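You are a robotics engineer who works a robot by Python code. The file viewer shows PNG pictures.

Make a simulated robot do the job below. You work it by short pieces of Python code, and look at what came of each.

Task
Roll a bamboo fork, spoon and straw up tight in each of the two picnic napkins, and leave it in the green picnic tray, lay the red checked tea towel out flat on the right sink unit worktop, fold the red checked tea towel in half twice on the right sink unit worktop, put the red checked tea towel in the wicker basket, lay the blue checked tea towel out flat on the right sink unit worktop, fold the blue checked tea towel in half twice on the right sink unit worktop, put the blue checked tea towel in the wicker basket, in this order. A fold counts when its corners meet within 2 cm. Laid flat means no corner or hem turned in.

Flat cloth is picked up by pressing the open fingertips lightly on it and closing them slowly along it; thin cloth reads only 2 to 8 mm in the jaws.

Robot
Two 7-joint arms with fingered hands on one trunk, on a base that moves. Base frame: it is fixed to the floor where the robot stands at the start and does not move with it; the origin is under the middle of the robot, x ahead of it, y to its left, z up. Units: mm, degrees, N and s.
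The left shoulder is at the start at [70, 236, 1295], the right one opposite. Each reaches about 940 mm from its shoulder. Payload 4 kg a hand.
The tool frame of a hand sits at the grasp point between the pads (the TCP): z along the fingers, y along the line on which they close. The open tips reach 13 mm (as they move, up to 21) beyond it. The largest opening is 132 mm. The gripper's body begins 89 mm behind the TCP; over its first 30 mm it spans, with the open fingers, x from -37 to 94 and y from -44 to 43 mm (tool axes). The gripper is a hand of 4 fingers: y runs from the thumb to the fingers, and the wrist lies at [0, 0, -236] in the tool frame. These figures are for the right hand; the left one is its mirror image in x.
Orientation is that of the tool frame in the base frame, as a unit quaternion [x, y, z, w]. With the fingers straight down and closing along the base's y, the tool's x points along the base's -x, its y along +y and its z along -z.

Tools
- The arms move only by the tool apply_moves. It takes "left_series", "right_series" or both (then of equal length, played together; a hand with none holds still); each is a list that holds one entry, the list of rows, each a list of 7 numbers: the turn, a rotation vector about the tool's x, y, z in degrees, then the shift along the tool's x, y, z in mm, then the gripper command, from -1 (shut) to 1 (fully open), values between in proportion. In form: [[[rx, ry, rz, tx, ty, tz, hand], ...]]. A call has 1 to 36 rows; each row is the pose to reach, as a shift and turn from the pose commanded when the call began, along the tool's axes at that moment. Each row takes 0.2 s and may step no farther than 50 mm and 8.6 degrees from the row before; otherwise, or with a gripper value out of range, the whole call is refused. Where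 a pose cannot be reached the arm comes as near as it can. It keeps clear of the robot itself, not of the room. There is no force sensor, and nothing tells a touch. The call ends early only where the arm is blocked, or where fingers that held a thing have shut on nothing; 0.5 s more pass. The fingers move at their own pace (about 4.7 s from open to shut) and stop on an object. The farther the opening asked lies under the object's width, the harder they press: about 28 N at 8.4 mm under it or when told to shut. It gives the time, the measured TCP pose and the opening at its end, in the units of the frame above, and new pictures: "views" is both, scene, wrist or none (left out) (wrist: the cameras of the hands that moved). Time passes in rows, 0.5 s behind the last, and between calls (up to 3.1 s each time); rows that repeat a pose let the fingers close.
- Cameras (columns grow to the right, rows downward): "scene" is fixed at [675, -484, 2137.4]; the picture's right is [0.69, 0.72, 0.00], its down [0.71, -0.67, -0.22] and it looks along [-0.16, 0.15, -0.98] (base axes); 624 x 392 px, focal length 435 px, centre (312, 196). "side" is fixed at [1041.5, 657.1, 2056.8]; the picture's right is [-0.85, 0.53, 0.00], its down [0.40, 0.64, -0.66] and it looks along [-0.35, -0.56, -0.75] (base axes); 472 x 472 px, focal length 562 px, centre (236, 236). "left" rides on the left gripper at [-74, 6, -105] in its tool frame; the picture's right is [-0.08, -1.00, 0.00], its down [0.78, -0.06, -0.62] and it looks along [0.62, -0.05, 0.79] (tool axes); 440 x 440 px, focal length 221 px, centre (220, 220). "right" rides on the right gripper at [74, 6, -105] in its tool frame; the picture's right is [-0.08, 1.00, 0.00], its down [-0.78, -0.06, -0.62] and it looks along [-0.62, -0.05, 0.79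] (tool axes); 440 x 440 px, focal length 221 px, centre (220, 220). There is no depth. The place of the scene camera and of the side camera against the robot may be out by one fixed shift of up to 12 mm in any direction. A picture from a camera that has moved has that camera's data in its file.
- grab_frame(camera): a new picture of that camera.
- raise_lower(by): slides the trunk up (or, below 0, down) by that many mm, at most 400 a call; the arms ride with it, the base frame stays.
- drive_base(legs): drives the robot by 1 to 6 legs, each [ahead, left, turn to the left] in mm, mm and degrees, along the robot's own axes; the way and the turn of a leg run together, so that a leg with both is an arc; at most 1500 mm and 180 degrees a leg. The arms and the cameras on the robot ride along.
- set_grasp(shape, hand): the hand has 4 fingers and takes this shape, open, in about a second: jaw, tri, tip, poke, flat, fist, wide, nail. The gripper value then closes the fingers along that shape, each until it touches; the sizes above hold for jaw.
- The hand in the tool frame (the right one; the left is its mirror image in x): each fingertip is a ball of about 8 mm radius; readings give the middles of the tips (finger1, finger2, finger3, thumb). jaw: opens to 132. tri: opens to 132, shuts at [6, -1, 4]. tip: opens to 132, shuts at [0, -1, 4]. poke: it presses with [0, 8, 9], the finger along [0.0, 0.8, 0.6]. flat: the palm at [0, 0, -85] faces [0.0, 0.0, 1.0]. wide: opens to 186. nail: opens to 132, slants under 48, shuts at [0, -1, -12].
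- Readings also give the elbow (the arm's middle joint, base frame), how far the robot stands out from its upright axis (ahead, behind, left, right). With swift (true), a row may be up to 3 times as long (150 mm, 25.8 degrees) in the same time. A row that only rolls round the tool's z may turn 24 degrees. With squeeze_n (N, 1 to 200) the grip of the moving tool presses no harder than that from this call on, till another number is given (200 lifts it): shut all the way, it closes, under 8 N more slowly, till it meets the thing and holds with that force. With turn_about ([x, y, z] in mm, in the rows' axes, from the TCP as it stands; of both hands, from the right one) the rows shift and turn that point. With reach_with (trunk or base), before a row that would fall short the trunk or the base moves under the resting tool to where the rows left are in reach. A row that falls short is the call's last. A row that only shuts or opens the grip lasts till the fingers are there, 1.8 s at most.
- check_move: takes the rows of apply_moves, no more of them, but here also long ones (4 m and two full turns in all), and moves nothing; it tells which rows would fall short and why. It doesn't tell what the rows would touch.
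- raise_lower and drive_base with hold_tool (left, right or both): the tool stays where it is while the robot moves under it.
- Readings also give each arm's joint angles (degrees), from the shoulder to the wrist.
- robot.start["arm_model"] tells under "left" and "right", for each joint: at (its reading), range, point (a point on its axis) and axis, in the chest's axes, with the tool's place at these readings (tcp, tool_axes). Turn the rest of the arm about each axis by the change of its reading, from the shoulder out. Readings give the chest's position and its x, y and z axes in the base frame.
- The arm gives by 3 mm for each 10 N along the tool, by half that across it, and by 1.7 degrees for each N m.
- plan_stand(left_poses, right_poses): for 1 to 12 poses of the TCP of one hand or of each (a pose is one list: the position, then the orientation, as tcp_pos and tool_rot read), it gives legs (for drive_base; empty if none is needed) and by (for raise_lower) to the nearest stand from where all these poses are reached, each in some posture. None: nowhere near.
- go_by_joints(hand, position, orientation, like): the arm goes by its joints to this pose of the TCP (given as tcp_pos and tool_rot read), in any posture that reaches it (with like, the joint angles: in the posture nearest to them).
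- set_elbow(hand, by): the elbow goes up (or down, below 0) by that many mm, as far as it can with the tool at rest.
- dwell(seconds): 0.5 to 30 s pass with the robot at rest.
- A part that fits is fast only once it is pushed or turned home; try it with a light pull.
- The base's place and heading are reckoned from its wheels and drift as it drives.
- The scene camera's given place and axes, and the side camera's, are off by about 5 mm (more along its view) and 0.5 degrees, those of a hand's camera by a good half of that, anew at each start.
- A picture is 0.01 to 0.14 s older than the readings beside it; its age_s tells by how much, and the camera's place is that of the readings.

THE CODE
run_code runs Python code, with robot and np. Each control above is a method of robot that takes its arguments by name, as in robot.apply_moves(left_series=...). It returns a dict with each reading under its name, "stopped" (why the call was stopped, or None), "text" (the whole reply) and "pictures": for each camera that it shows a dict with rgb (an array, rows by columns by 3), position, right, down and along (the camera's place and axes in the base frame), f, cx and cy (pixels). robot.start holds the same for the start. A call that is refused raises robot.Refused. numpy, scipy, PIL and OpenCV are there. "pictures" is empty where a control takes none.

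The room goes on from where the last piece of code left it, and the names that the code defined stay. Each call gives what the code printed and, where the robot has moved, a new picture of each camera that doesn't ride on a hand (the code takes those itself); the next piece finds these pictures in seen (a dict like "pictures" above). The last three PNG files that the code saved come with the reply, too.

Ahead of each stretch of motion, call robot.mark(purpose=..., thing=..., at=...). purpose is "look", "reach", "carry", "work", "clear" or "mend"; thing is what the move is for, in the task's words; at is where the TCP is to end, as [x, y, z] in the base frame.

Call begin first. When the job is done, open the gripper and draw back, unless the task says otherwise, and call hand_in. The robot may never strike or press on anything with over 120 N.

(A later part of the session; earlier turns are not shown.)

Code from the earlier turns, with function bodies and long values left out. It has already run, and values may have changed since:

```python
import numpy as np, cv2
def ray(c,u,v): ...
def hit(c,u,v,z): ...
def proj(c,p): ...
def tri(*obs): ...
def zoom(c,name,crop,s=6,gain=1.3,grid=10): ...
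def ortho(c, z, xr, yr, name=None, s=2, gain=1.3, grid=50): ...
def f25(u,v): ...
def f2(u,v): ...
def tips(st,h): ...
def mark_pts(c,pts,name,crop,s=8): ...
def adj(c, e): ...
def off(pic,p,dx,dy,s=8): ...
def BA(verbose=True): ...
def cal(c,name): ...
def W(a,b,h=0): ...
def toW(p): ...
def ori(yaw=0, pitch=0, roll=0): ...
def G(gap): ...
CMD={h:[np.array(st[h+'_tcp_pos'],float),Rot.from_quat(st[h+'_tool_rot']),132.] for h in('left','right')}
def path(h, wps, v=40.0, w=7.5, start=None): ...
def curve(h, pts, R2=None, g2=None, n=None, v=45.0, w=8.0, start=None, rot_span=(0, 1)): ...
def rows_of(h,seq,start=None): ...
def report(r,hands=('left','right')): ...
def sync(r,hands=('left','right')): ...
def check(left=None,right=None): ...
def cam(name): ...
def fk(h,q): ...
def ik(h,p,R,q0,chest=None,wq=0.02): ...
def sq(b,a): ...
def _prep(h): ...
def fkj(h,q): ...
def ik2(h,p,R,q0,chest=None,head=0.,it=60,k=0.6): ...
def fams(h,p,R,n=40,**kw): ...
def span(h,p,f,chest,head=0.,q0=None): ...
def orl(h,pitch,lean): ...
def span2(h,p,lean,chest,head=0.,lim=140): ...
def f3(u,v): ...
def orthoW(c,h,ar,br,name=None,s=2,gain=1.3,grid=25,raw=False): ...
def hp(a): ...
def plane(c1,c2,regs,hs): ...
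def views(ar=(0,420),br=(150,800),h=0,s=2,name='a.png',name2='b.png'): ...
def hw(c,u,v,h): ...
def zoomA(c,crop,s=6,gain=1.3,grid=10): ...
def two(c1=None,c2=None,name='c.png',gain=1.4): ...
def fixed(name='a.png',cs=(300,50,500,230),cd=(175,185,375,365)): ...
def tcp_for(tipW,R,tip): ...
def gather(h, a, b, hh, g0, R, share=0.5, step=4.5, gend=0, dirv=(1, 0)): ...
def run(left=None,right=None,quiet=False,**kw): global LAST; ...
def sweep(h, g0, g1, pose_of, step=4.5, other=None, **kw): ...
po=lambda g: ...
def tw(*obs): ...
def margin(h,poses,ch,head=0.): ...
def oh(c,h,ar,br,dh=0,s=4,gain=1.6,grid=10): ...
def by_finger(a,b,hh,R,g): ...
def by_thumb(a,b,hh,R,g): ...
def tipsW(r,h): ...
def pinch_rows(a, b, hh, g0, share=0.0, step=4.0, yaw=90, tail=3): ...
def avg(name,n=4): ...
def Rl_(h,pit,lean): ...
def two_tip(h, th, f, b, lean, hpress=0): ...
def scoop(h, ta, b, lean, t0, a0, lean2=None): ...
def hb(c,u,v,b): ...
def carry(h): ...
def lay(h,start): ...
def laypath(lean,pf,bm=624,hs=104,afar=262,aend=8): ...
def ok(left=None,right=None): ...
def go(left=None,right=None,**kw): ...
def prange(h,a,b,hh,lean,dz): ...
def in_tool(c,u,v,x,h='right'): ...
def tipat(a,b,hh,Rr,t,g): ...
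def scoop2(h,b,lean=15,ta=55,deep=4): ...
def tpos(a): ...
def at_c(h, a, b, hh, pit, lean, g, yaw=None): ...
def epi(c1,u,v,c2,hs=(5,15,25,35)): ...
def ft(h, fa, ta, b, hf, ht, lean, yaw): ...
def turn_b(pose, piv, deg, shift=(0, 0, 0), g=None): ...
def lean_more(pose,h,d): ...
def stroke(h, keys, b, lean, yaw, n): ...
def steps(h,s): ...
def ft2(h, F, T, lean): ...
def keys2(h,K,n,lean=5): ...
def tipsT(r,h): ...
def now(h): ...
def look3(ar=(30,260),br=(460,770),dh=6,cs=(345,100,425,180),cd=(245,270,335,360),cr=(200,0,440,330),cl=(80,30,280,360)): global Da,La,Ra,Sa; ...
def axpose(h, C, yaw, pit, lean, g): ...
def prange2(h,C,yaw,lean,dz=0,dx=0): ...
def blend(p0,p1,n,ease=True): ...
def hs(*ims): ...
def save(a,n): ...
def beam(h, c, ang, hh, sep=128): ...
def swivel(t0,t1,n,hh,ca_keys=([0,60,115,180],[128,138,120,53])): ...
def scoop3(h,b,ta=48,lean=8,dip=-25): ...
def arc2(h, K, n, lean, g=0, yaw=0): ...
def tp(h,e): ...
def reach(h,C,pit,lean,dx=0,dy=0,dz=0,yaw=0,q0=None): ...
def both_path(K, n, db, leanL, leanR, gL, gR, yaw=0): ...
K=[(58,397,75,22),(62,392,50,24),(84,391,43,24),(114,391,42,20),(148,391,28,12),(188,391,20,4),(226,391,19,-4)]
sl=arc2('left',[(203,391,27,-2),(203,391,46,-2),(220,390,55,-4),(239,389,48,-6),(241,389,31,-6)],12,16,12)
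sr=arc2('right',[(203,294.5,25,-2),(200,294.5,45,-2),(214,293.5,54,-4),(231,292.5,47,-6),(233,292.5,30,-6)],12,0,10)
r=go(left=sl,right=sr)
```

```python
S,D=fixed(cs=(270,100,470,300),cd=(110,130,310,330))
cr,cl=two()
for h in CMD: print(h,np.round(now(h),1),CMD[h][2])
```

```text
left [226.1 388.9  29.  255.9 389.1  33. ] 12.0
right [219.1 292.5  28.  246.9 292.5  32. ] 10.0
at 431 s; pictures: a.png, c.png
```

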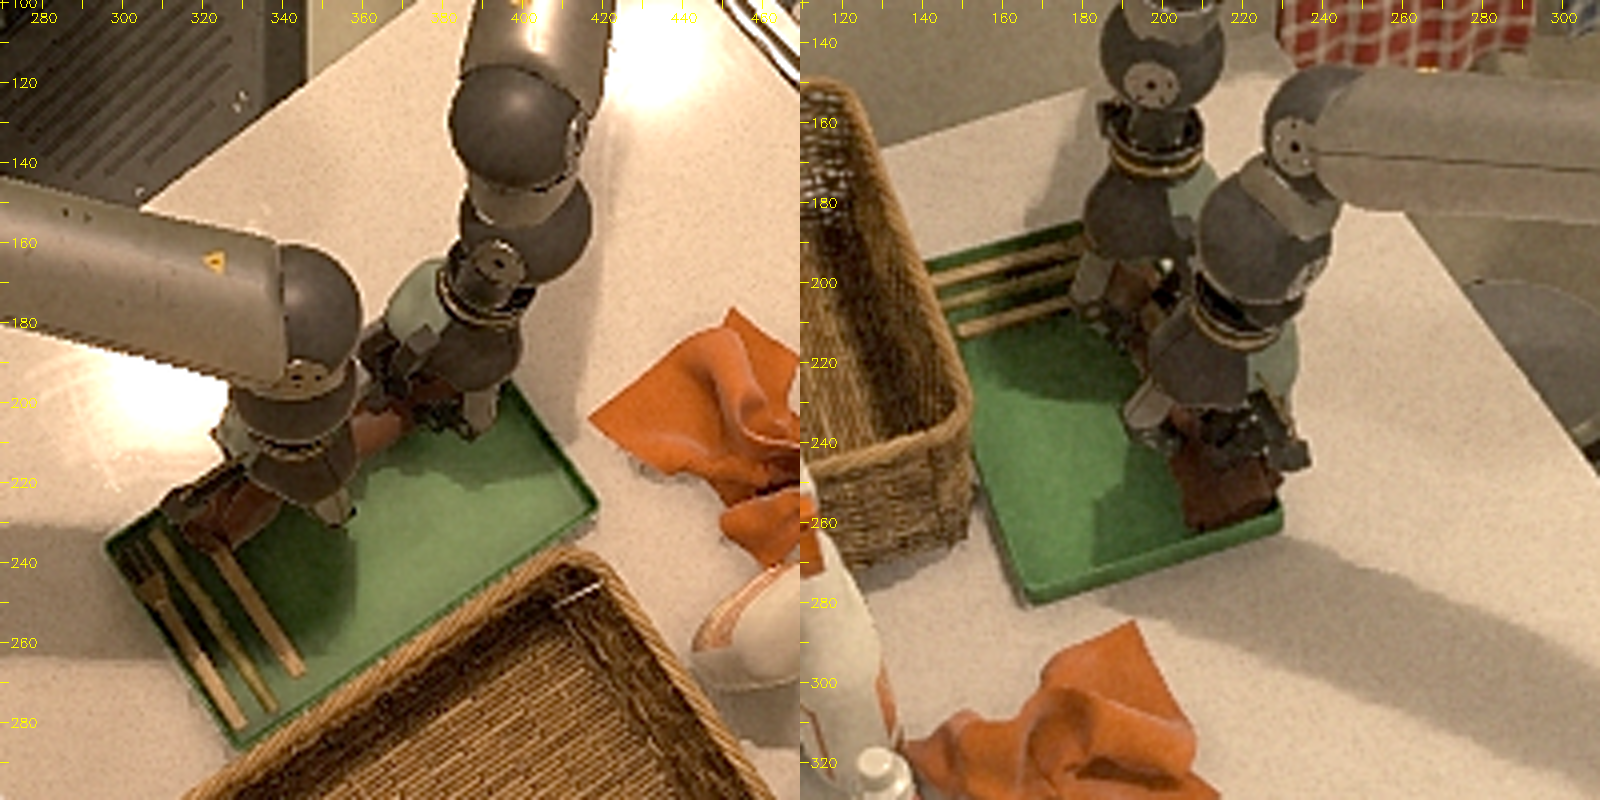

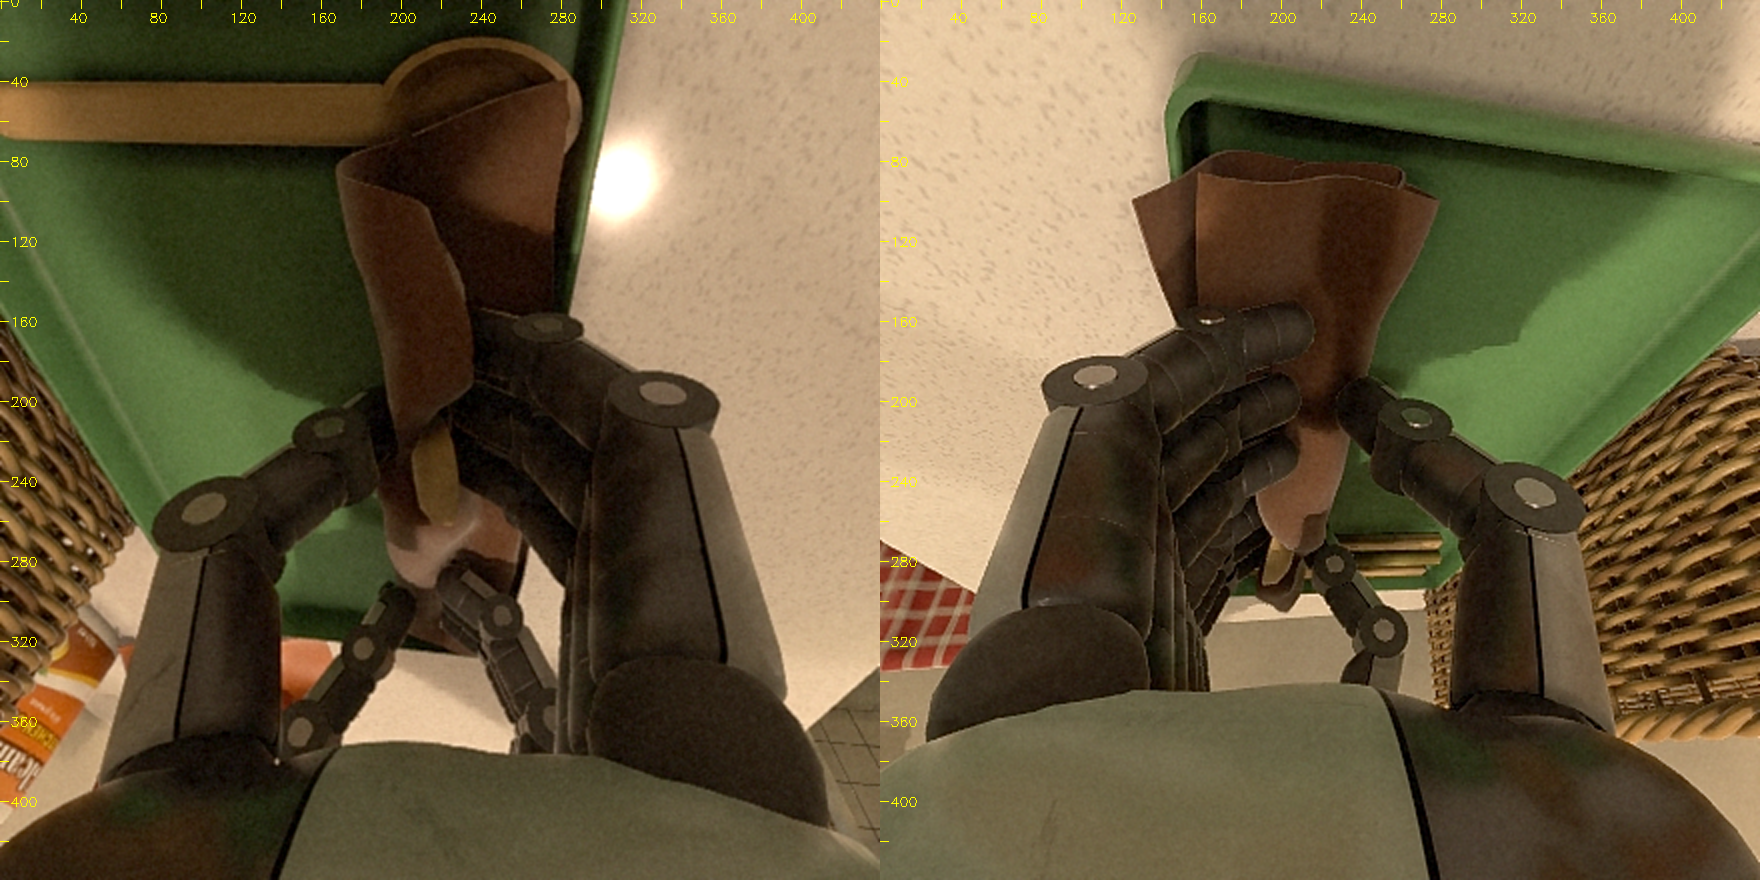

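```python
robot.mark(purpose='mend',thing='green picnic tray',at=[float(x) for x in W(110,292,33)])
sl=arc2('left',[(241,389,31,-6),(225,389,32.5,-8),(170,390,32.5,-10)],8,16,12)
sr=arc2('right',[(233,292.5,30,-6),(217,292.5,29.5,-8),(163,293.5,29.5,-10)],8,0,10)
print(steps('left',sl),steps('right',sr))
r=go(left=sl,right=sr)
S,D=fixed(cs=(260,100,460,300),cd=(120,130,320,330))
cr,cl=two()
```

```text
[(7, 1.0, 12), (9, 1.0, 12), (10, 0.6, 12), (11, 0.6, 12), (11, 0.4, 12), (10, 0.3, 12), (9, 0.1, 12), (7, 0.0, 12)] [(7, 0.9, 10), (8, 1.0, 10), (10, 0.6, 10), (10, 0.6, 10), (10, 0.4, 10), (10, 0.3, 10), (8, 0.1, 10), (6, 0.0, 10)]
left W [168.1 392.2  35.8] err [-0.2  1.   1.2] rot err [-0.3  0.  -0.1] gap 12.3 jaw
   tips [[-23.5, 9.2, 4.0], [1.1, 12.2, 4.6], [23.3, 13.3, 4.9], [-0.3, -14.1, 3.3]] tip h [24.1 29.7 35.3 35. ]
   q [98.7, -7.1, -111.8, 77.7, -51.6, 6.1, -8.6] elbow [408.9, 163.9, 1334.0]
right W [161.6 293.6  38.1] err [0.4 0.1 0.8] rot err [-0.3  0.1 -0.1] gap 9.2 jaw
   tips [[23.0, 13.9, 4.9], [0.2, 13.7, 5.0], [-23.4, 12.7, 6.7], [-0.3, -13.7, 4.0]] tip h [31.  30.9 29.3 36.5]
   q [110.5, 50.0, -124.3, 113.1, -64.3, -4.1, -24.3] elbow [303.9, -484.9, 1362.2]
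t 432.6 chest [4.8, -2.2, 1293.3] stopped None
at 433 s; pictures: scene, side, a.png, c.png
```

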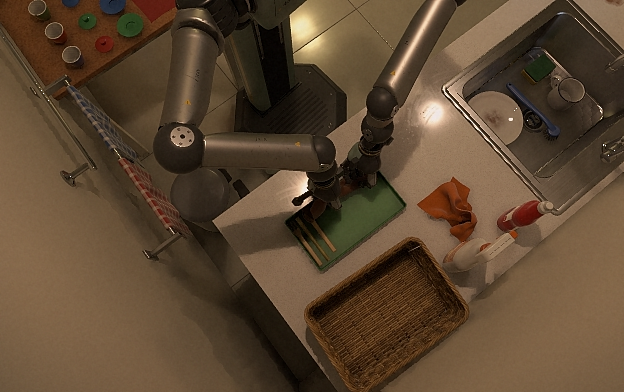

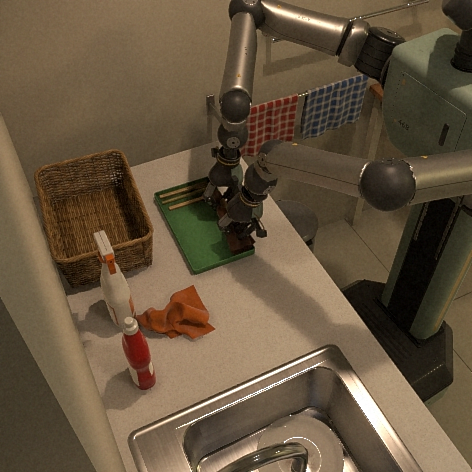

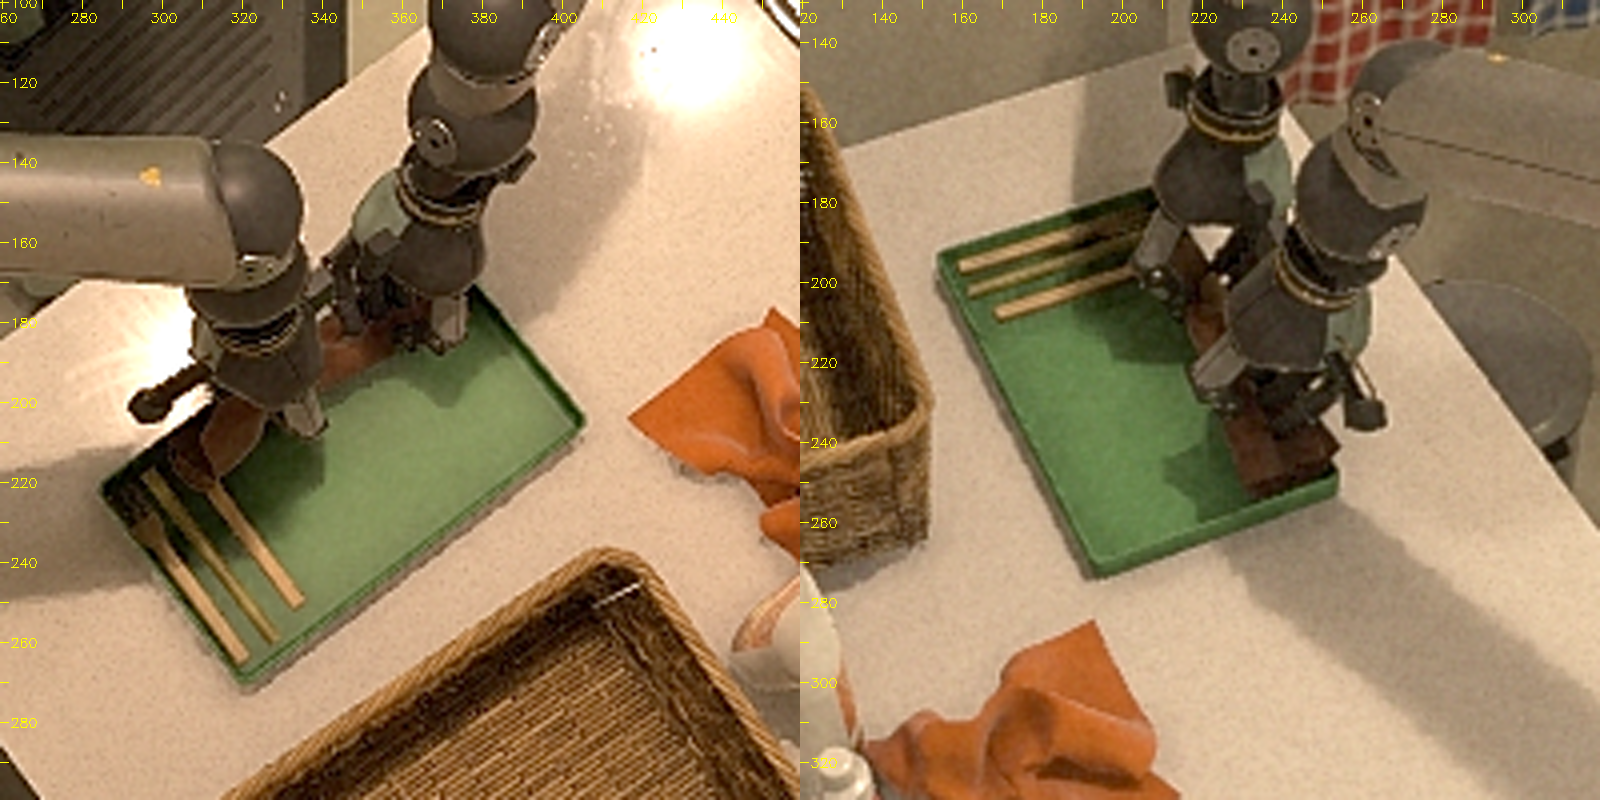

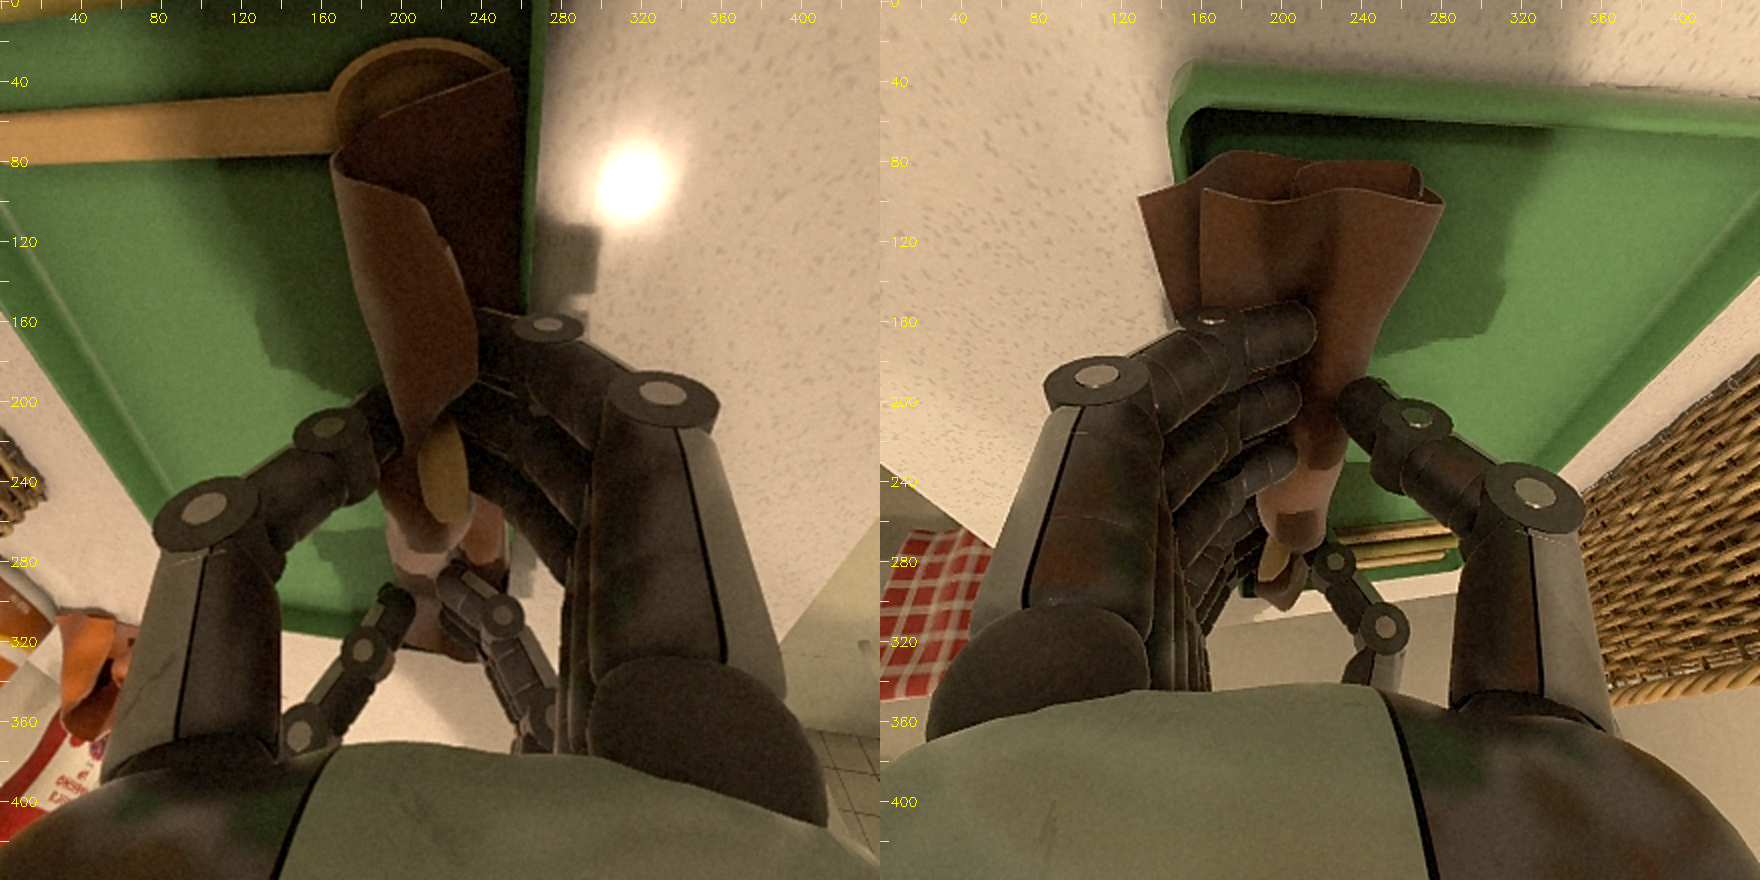

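```python
S0=cal(robot.start['pictures']['scene'],'scene'); D0=cal(robot.start['pictures']['side'],'side')
i0=orthoW(S0,20,(50,650),(0,600),s=1.5,gain=1.6,grid=50); i1=orthoW(S,20,(50,650),(0,600),s=1.5,gain=1.6,grid=50)
save(hs(i0,i1),'a.png')
```

```text
at 433 s; pictures: a.png
```

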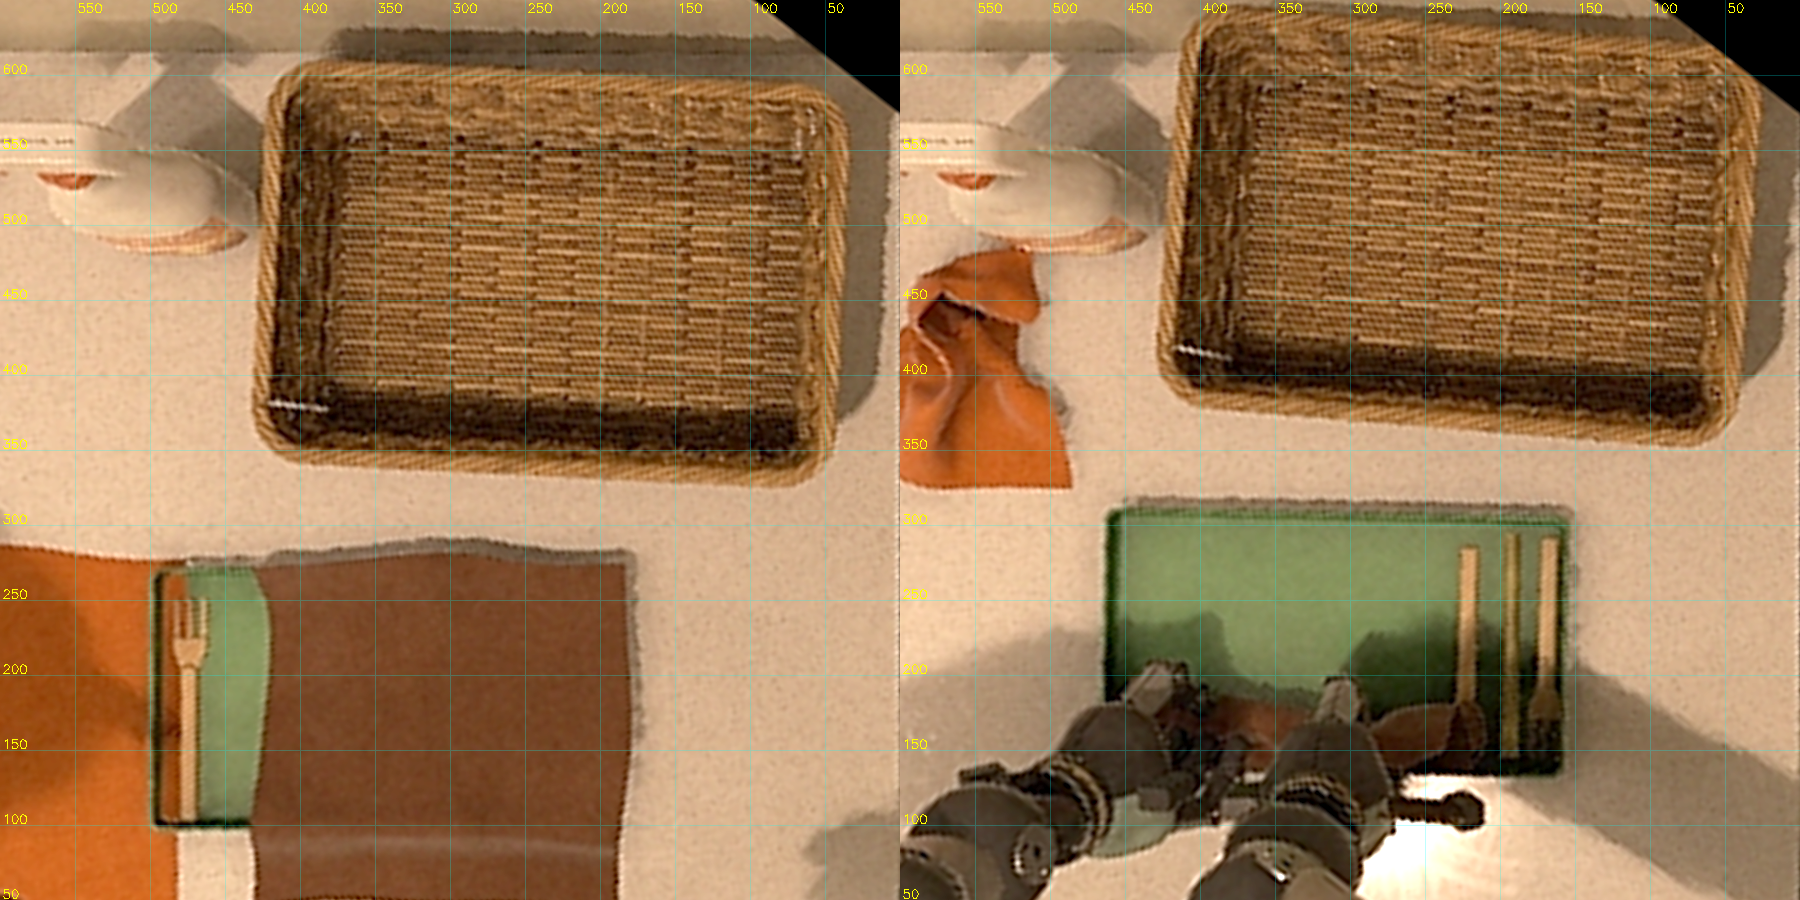

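```python
sl=arc2('left',[(170,390,32.5,-10),(152,390,32.5,-10),(135,390,32.5,-10)],5,16,12)
sr=arc2('right',[(163,293.5,29.5,-10),(146,293.5,29.5,-10),(129,293.5,29.5,-10)],5,0,10)
r=go(left=sl,right=sr,quiet=True)
robot.mark(purpose='clear',thing='brown picnic napkin roll',at=[float(x) for x in W(130,292,80)])
sl=[axpose('left',(135,390,h_),0,-10,16,g_) for h_,g_ in[(32.5,18),(33,24),(34,30),(37,35),(43,40),(52,44),(62,44),(70,44),(74,44)]]
sr=[axpose('right',(129,293.5,h_),0,-10,0,g_) for h_,g_ in[(29,16),(29,22),(30,28),(33,34),(40,40),(50,44),(61,44),(70,44),(74,44)]]
r=go(left=sl,right=sr)
S,D=fixed(cs=(260,100,460,300),cd=(130,130,330,330))
cr,cl=two()
```

```text
left W [132.8 391.6  76.8] err [-0.4  0.3  0.7] rot err [ 0.   0.2 -0. ] gap 42.7 jaw
   tips [[-22.5, 30.0, 4.4], [0.4, 29.4, 4.1], [23.0, 29.6, 5.4], [-0.2, -31.0, 4.3]] tip h [61.3 67.9 72.9 78.1]
   q [102.5, -4.2, -107.0, 87.5, -55.7, 4.0, -2.7] elbow [407.9, 180.1, 1360.1]
right W [127.3 293.1  82.1] err [ 0.  -0.4  0.3] rot err [ 0.4 -0.1 -0.3] gap 42.0 jaw
   tips [[23.4, 29.5, 5.9], [-0.2, 30.0, 4.8], [-23.7, 30.4, 5.9], [0.1, -31.9, 4.5]] tip h [71.  72.  70.8 83.4]
   q [116.6, 54.1, -122.3, 122.5, -69.8, -2.6, -19.1] elbow [279.0, -501.0, 1379.9]
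t 437.4 chest [4.5, -2.1, 1294.3] stopped None
at 437 s; pictures: scene, side, a.png, c.png
```

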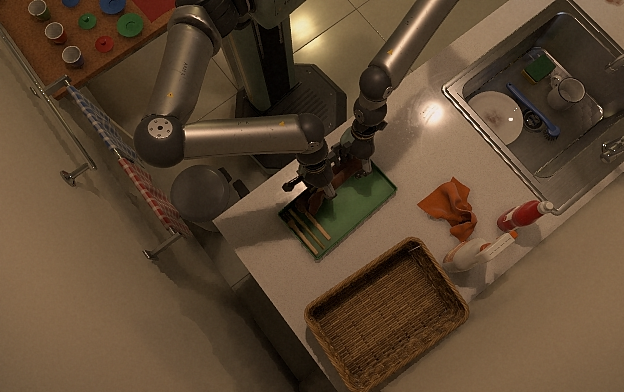

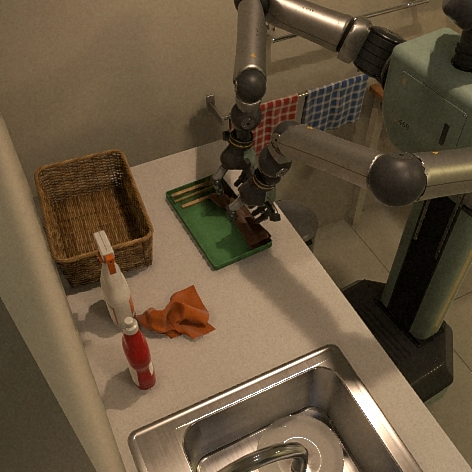

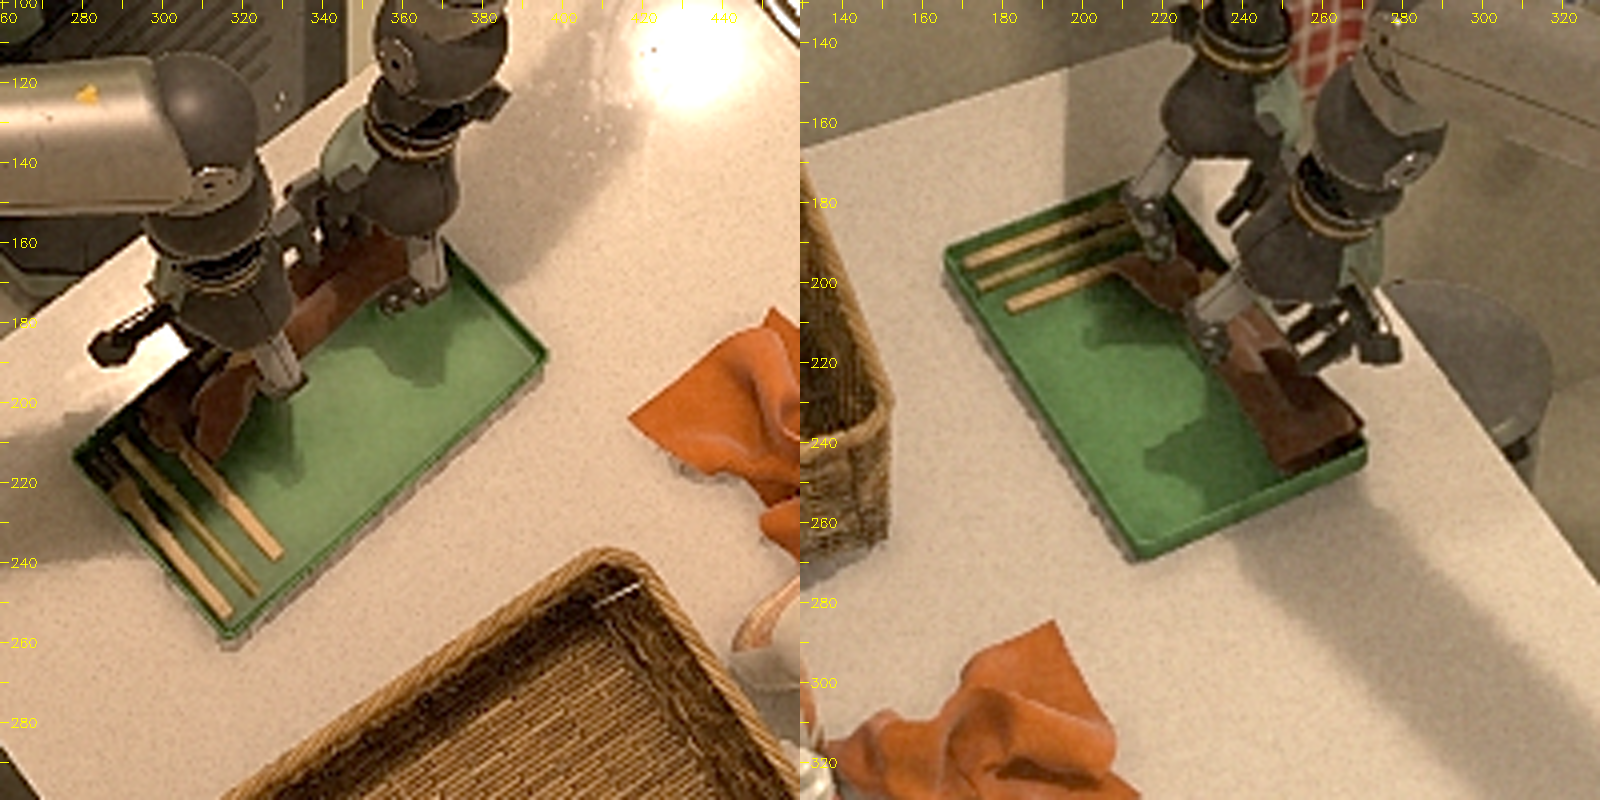

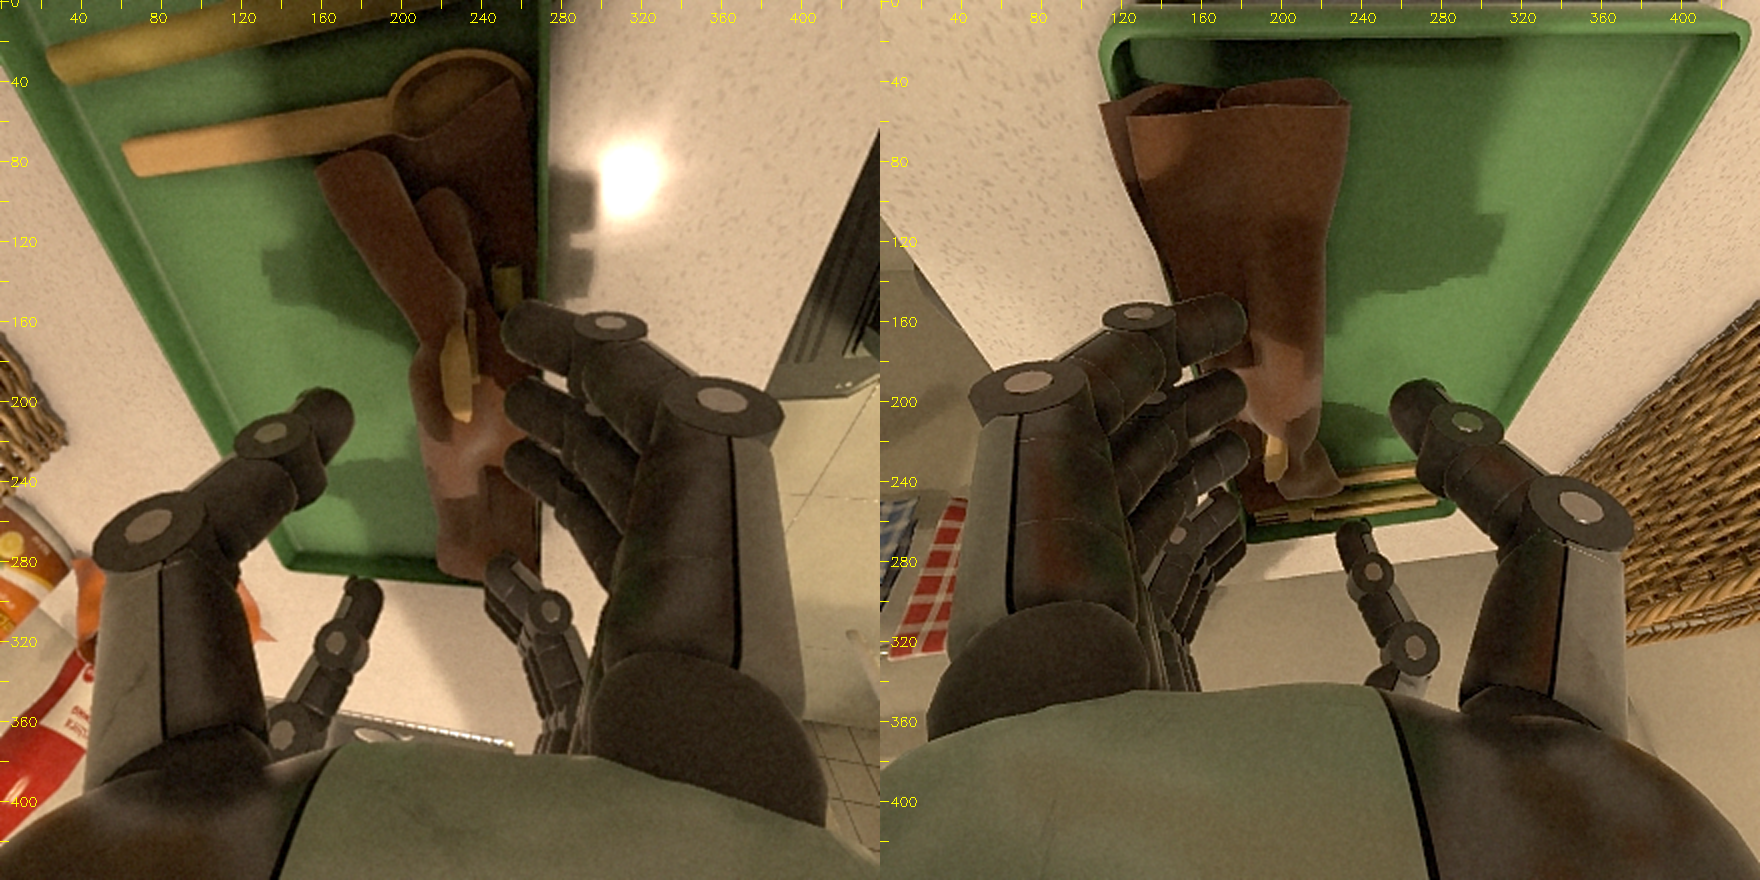

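```python
ca=avg('right'); cb=avg('left')
save(hs(zoomA(ca,(140,30,300,300),4,2.6,20),zoomA(cb,(100,20,260,290),4,2.6,20)),'a.png')
save(hs(oh(ca,'right',(80,220),(190,480),dh=15,s=3.5,gain=2.4),),'b.png')
save(hs(oh(cb,'left',(80,220),(190,480),dh=15,s=3.5,gain=2.4),),'c.png')
```

```text
at 437 s; pictures: a.png, b.png, c.png
```

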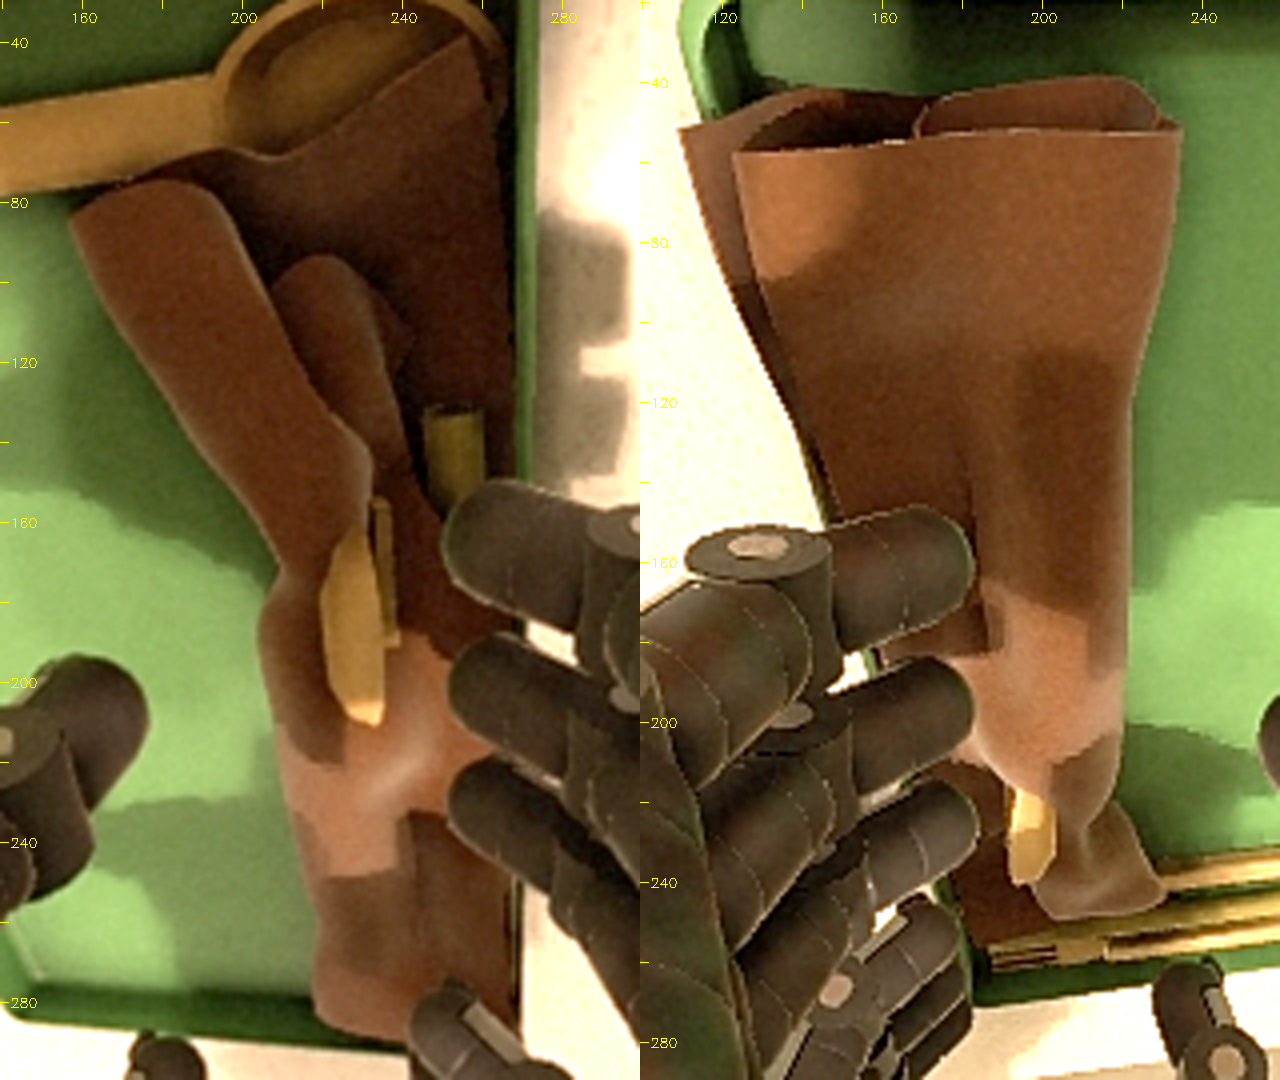

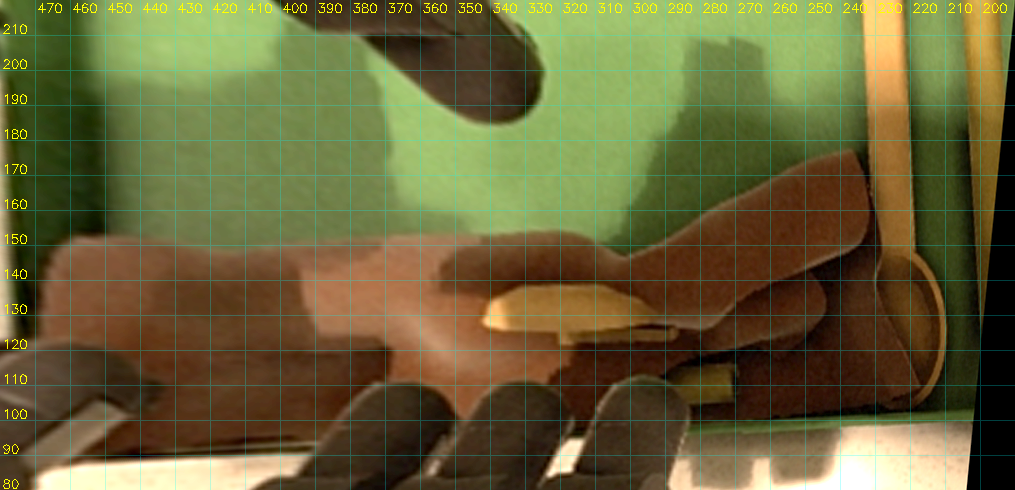

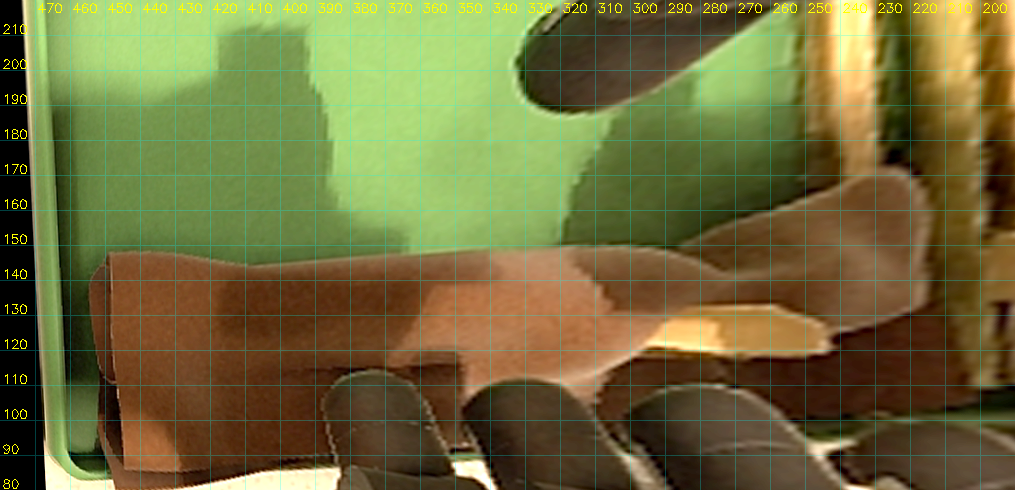

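```python
print({k:[ (j['range']) for j in v['joints']] if 'joints' in v else v for k,v in robot.start['arm_model'].items()} if 0 else '')
import json
am=robot.start['arm_model']; print(json.dumps(am['right'])[:1800])
robot.mark(purpose='clear',thing='brown picnic napkin roll',at=[float(x) for x in W(120,330,95)])
sl=blend(CMD['left'],axpose('left',(125,450,100),0,-10,12,90),9)
sr=blend(CMD['right'],axpose('right',(115,335,85),0,-10,0,90),9)
r=go(left=sl,right=sr)
ca=avg('right'); cb=avg('left')
save(hs(zoomA(ca,(130,0,310,300),3.5,2.6,20),zoomA(cb,(110,40,290,340),3.5,2.6,20)),'a.png')
```

```text
{"at": [12.02, 136.02, -1.95, 110.43, -83.79, 46.24, 16.9], "range": [[-66.0, 170.0], [-23.0, 147.0], [-147.0, 147.0], [2.0, 144.0], [-84.0, 84.0], [-115.0, 115.0], [-172.0, 172.0]], "point": [[66.7, -160.1, 0.7], [66.7, -233.4, 0.8], [50.9, -305.6, 74.3], [44.8, -474.9, 251.5], [323.7, -434.2, 254.6], [340.8, -488.5, 200.6], [341.1, -488.7, 145.6]], "axis": [[0.0, -1.0, 0.0016], [-0.9775, -0.0003, -0.2108], [-0.1517, -0.6932, 0.7046], [-0.1131, 0.7203, 0.6843], [0.2005, -0.658, 0.7258], [0.9552, 0.2959, 0.0043], [0.0056, -0.0036, -1.0]], "slides": [false, false, false, false, false, false, false], "tcp": [342.1, -489.3, -35.7], "tool_axes": [[-1.0, -0.0055, -0.0056], [-0.0055, 1.0, -0.0036], [0.0056, -0.0036, -1.0]]}
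left W [122.9 452.3 103.1] err [-0.3  1.4  0.9] rot err [ 0.2 -0.1  0. ] gap 90.0 jaw
   tips [[-22.7, 51.7, 5.9], [-0.3, 52.7, 5.7], [23.2, 52.5, 4.4], [-0.3, -54.5, 4.4]] tip h [ 83.6  88.2  94.2 108.5]
   q [107.6, 2.3, -106.7, 96.6, -59.9, 5.5, -0.4] elbow [405.2, 220.0, 1391.0]
right W [113.2 335.7  92.6] err [-0.   0.7 -0.2] rot err [ 0.3 -0.1 -0.3] gap 88.4 jaw
   tips [[22.7, 52.9, 4.3], [-0.1, 53.5, 5.0], [-23.5, 52.6, 5.9], [0.3, -54.0, 4.4]] tip h [78.9 78.1 77.4 97.9]
   q [117.1, 47.9, -120.3, 125.4, -70.2, -1.3, -10.2] elbow [302.0, -474.9, 1395.0]
t 439.7 chest [4.9, -1.5, 1293.9] stopped None
at 440 s; pictures: scene, side, a.png
```

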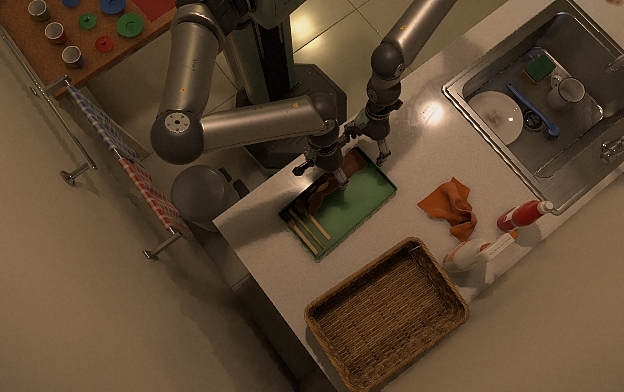

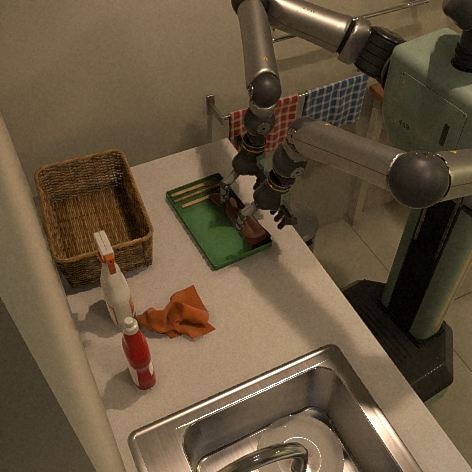

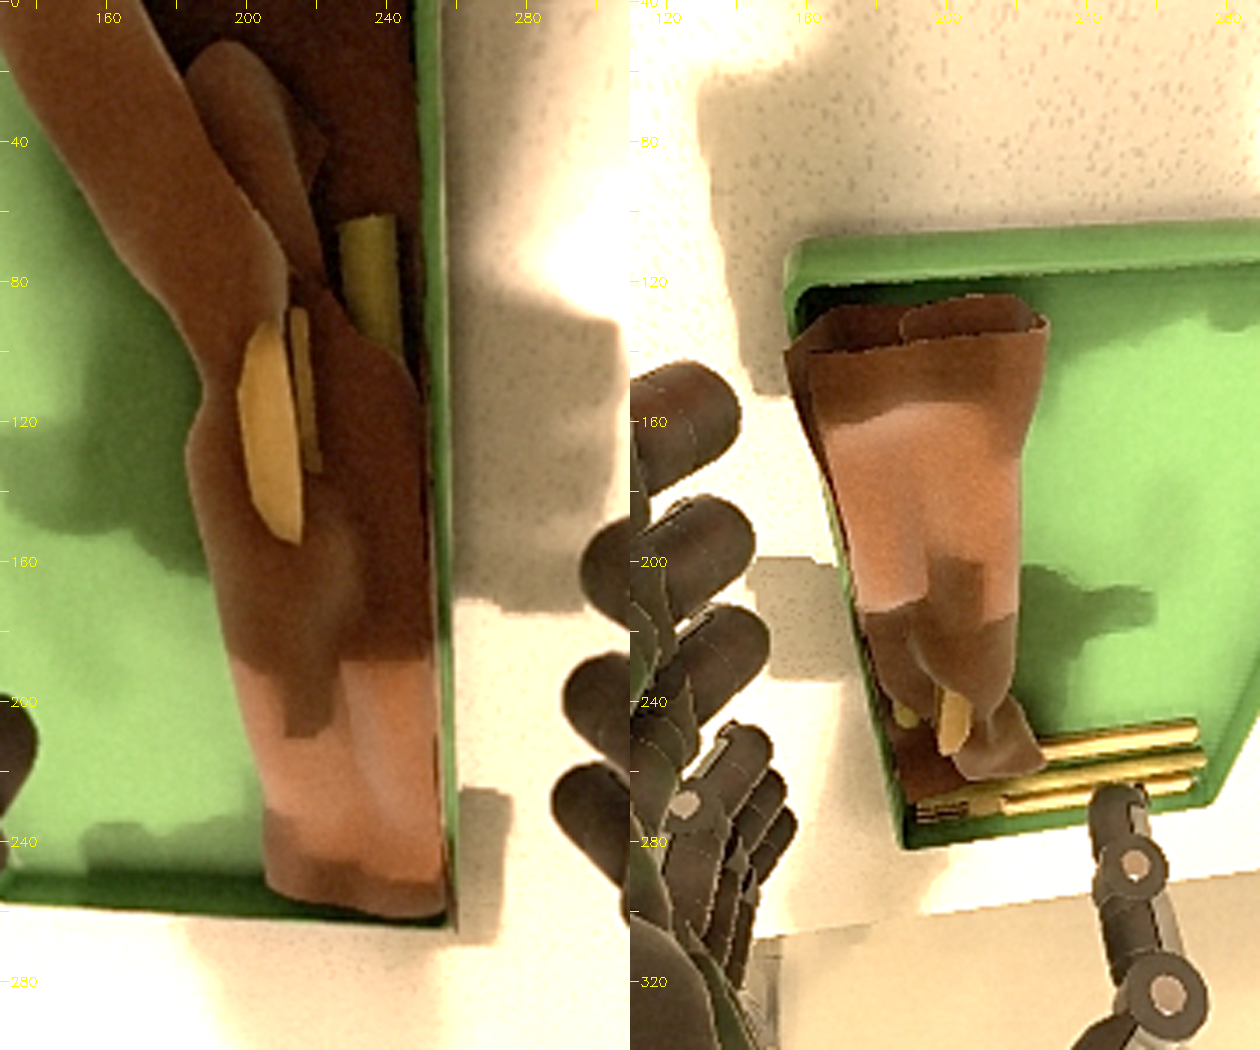

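```python
Sa=cal(avg('scene'),'scene'); Da=cal(avg('side'),'side')
save(hs(orthoW(Sa,3,(290,520),(460,680),s=4,gain=1.7,grid=25),orthoW(Da,3,(290,520),(460,680),s=4,gain=1.5,grid=25)),'a.png')
```

```text
at 440 s; pictures: a.png
```

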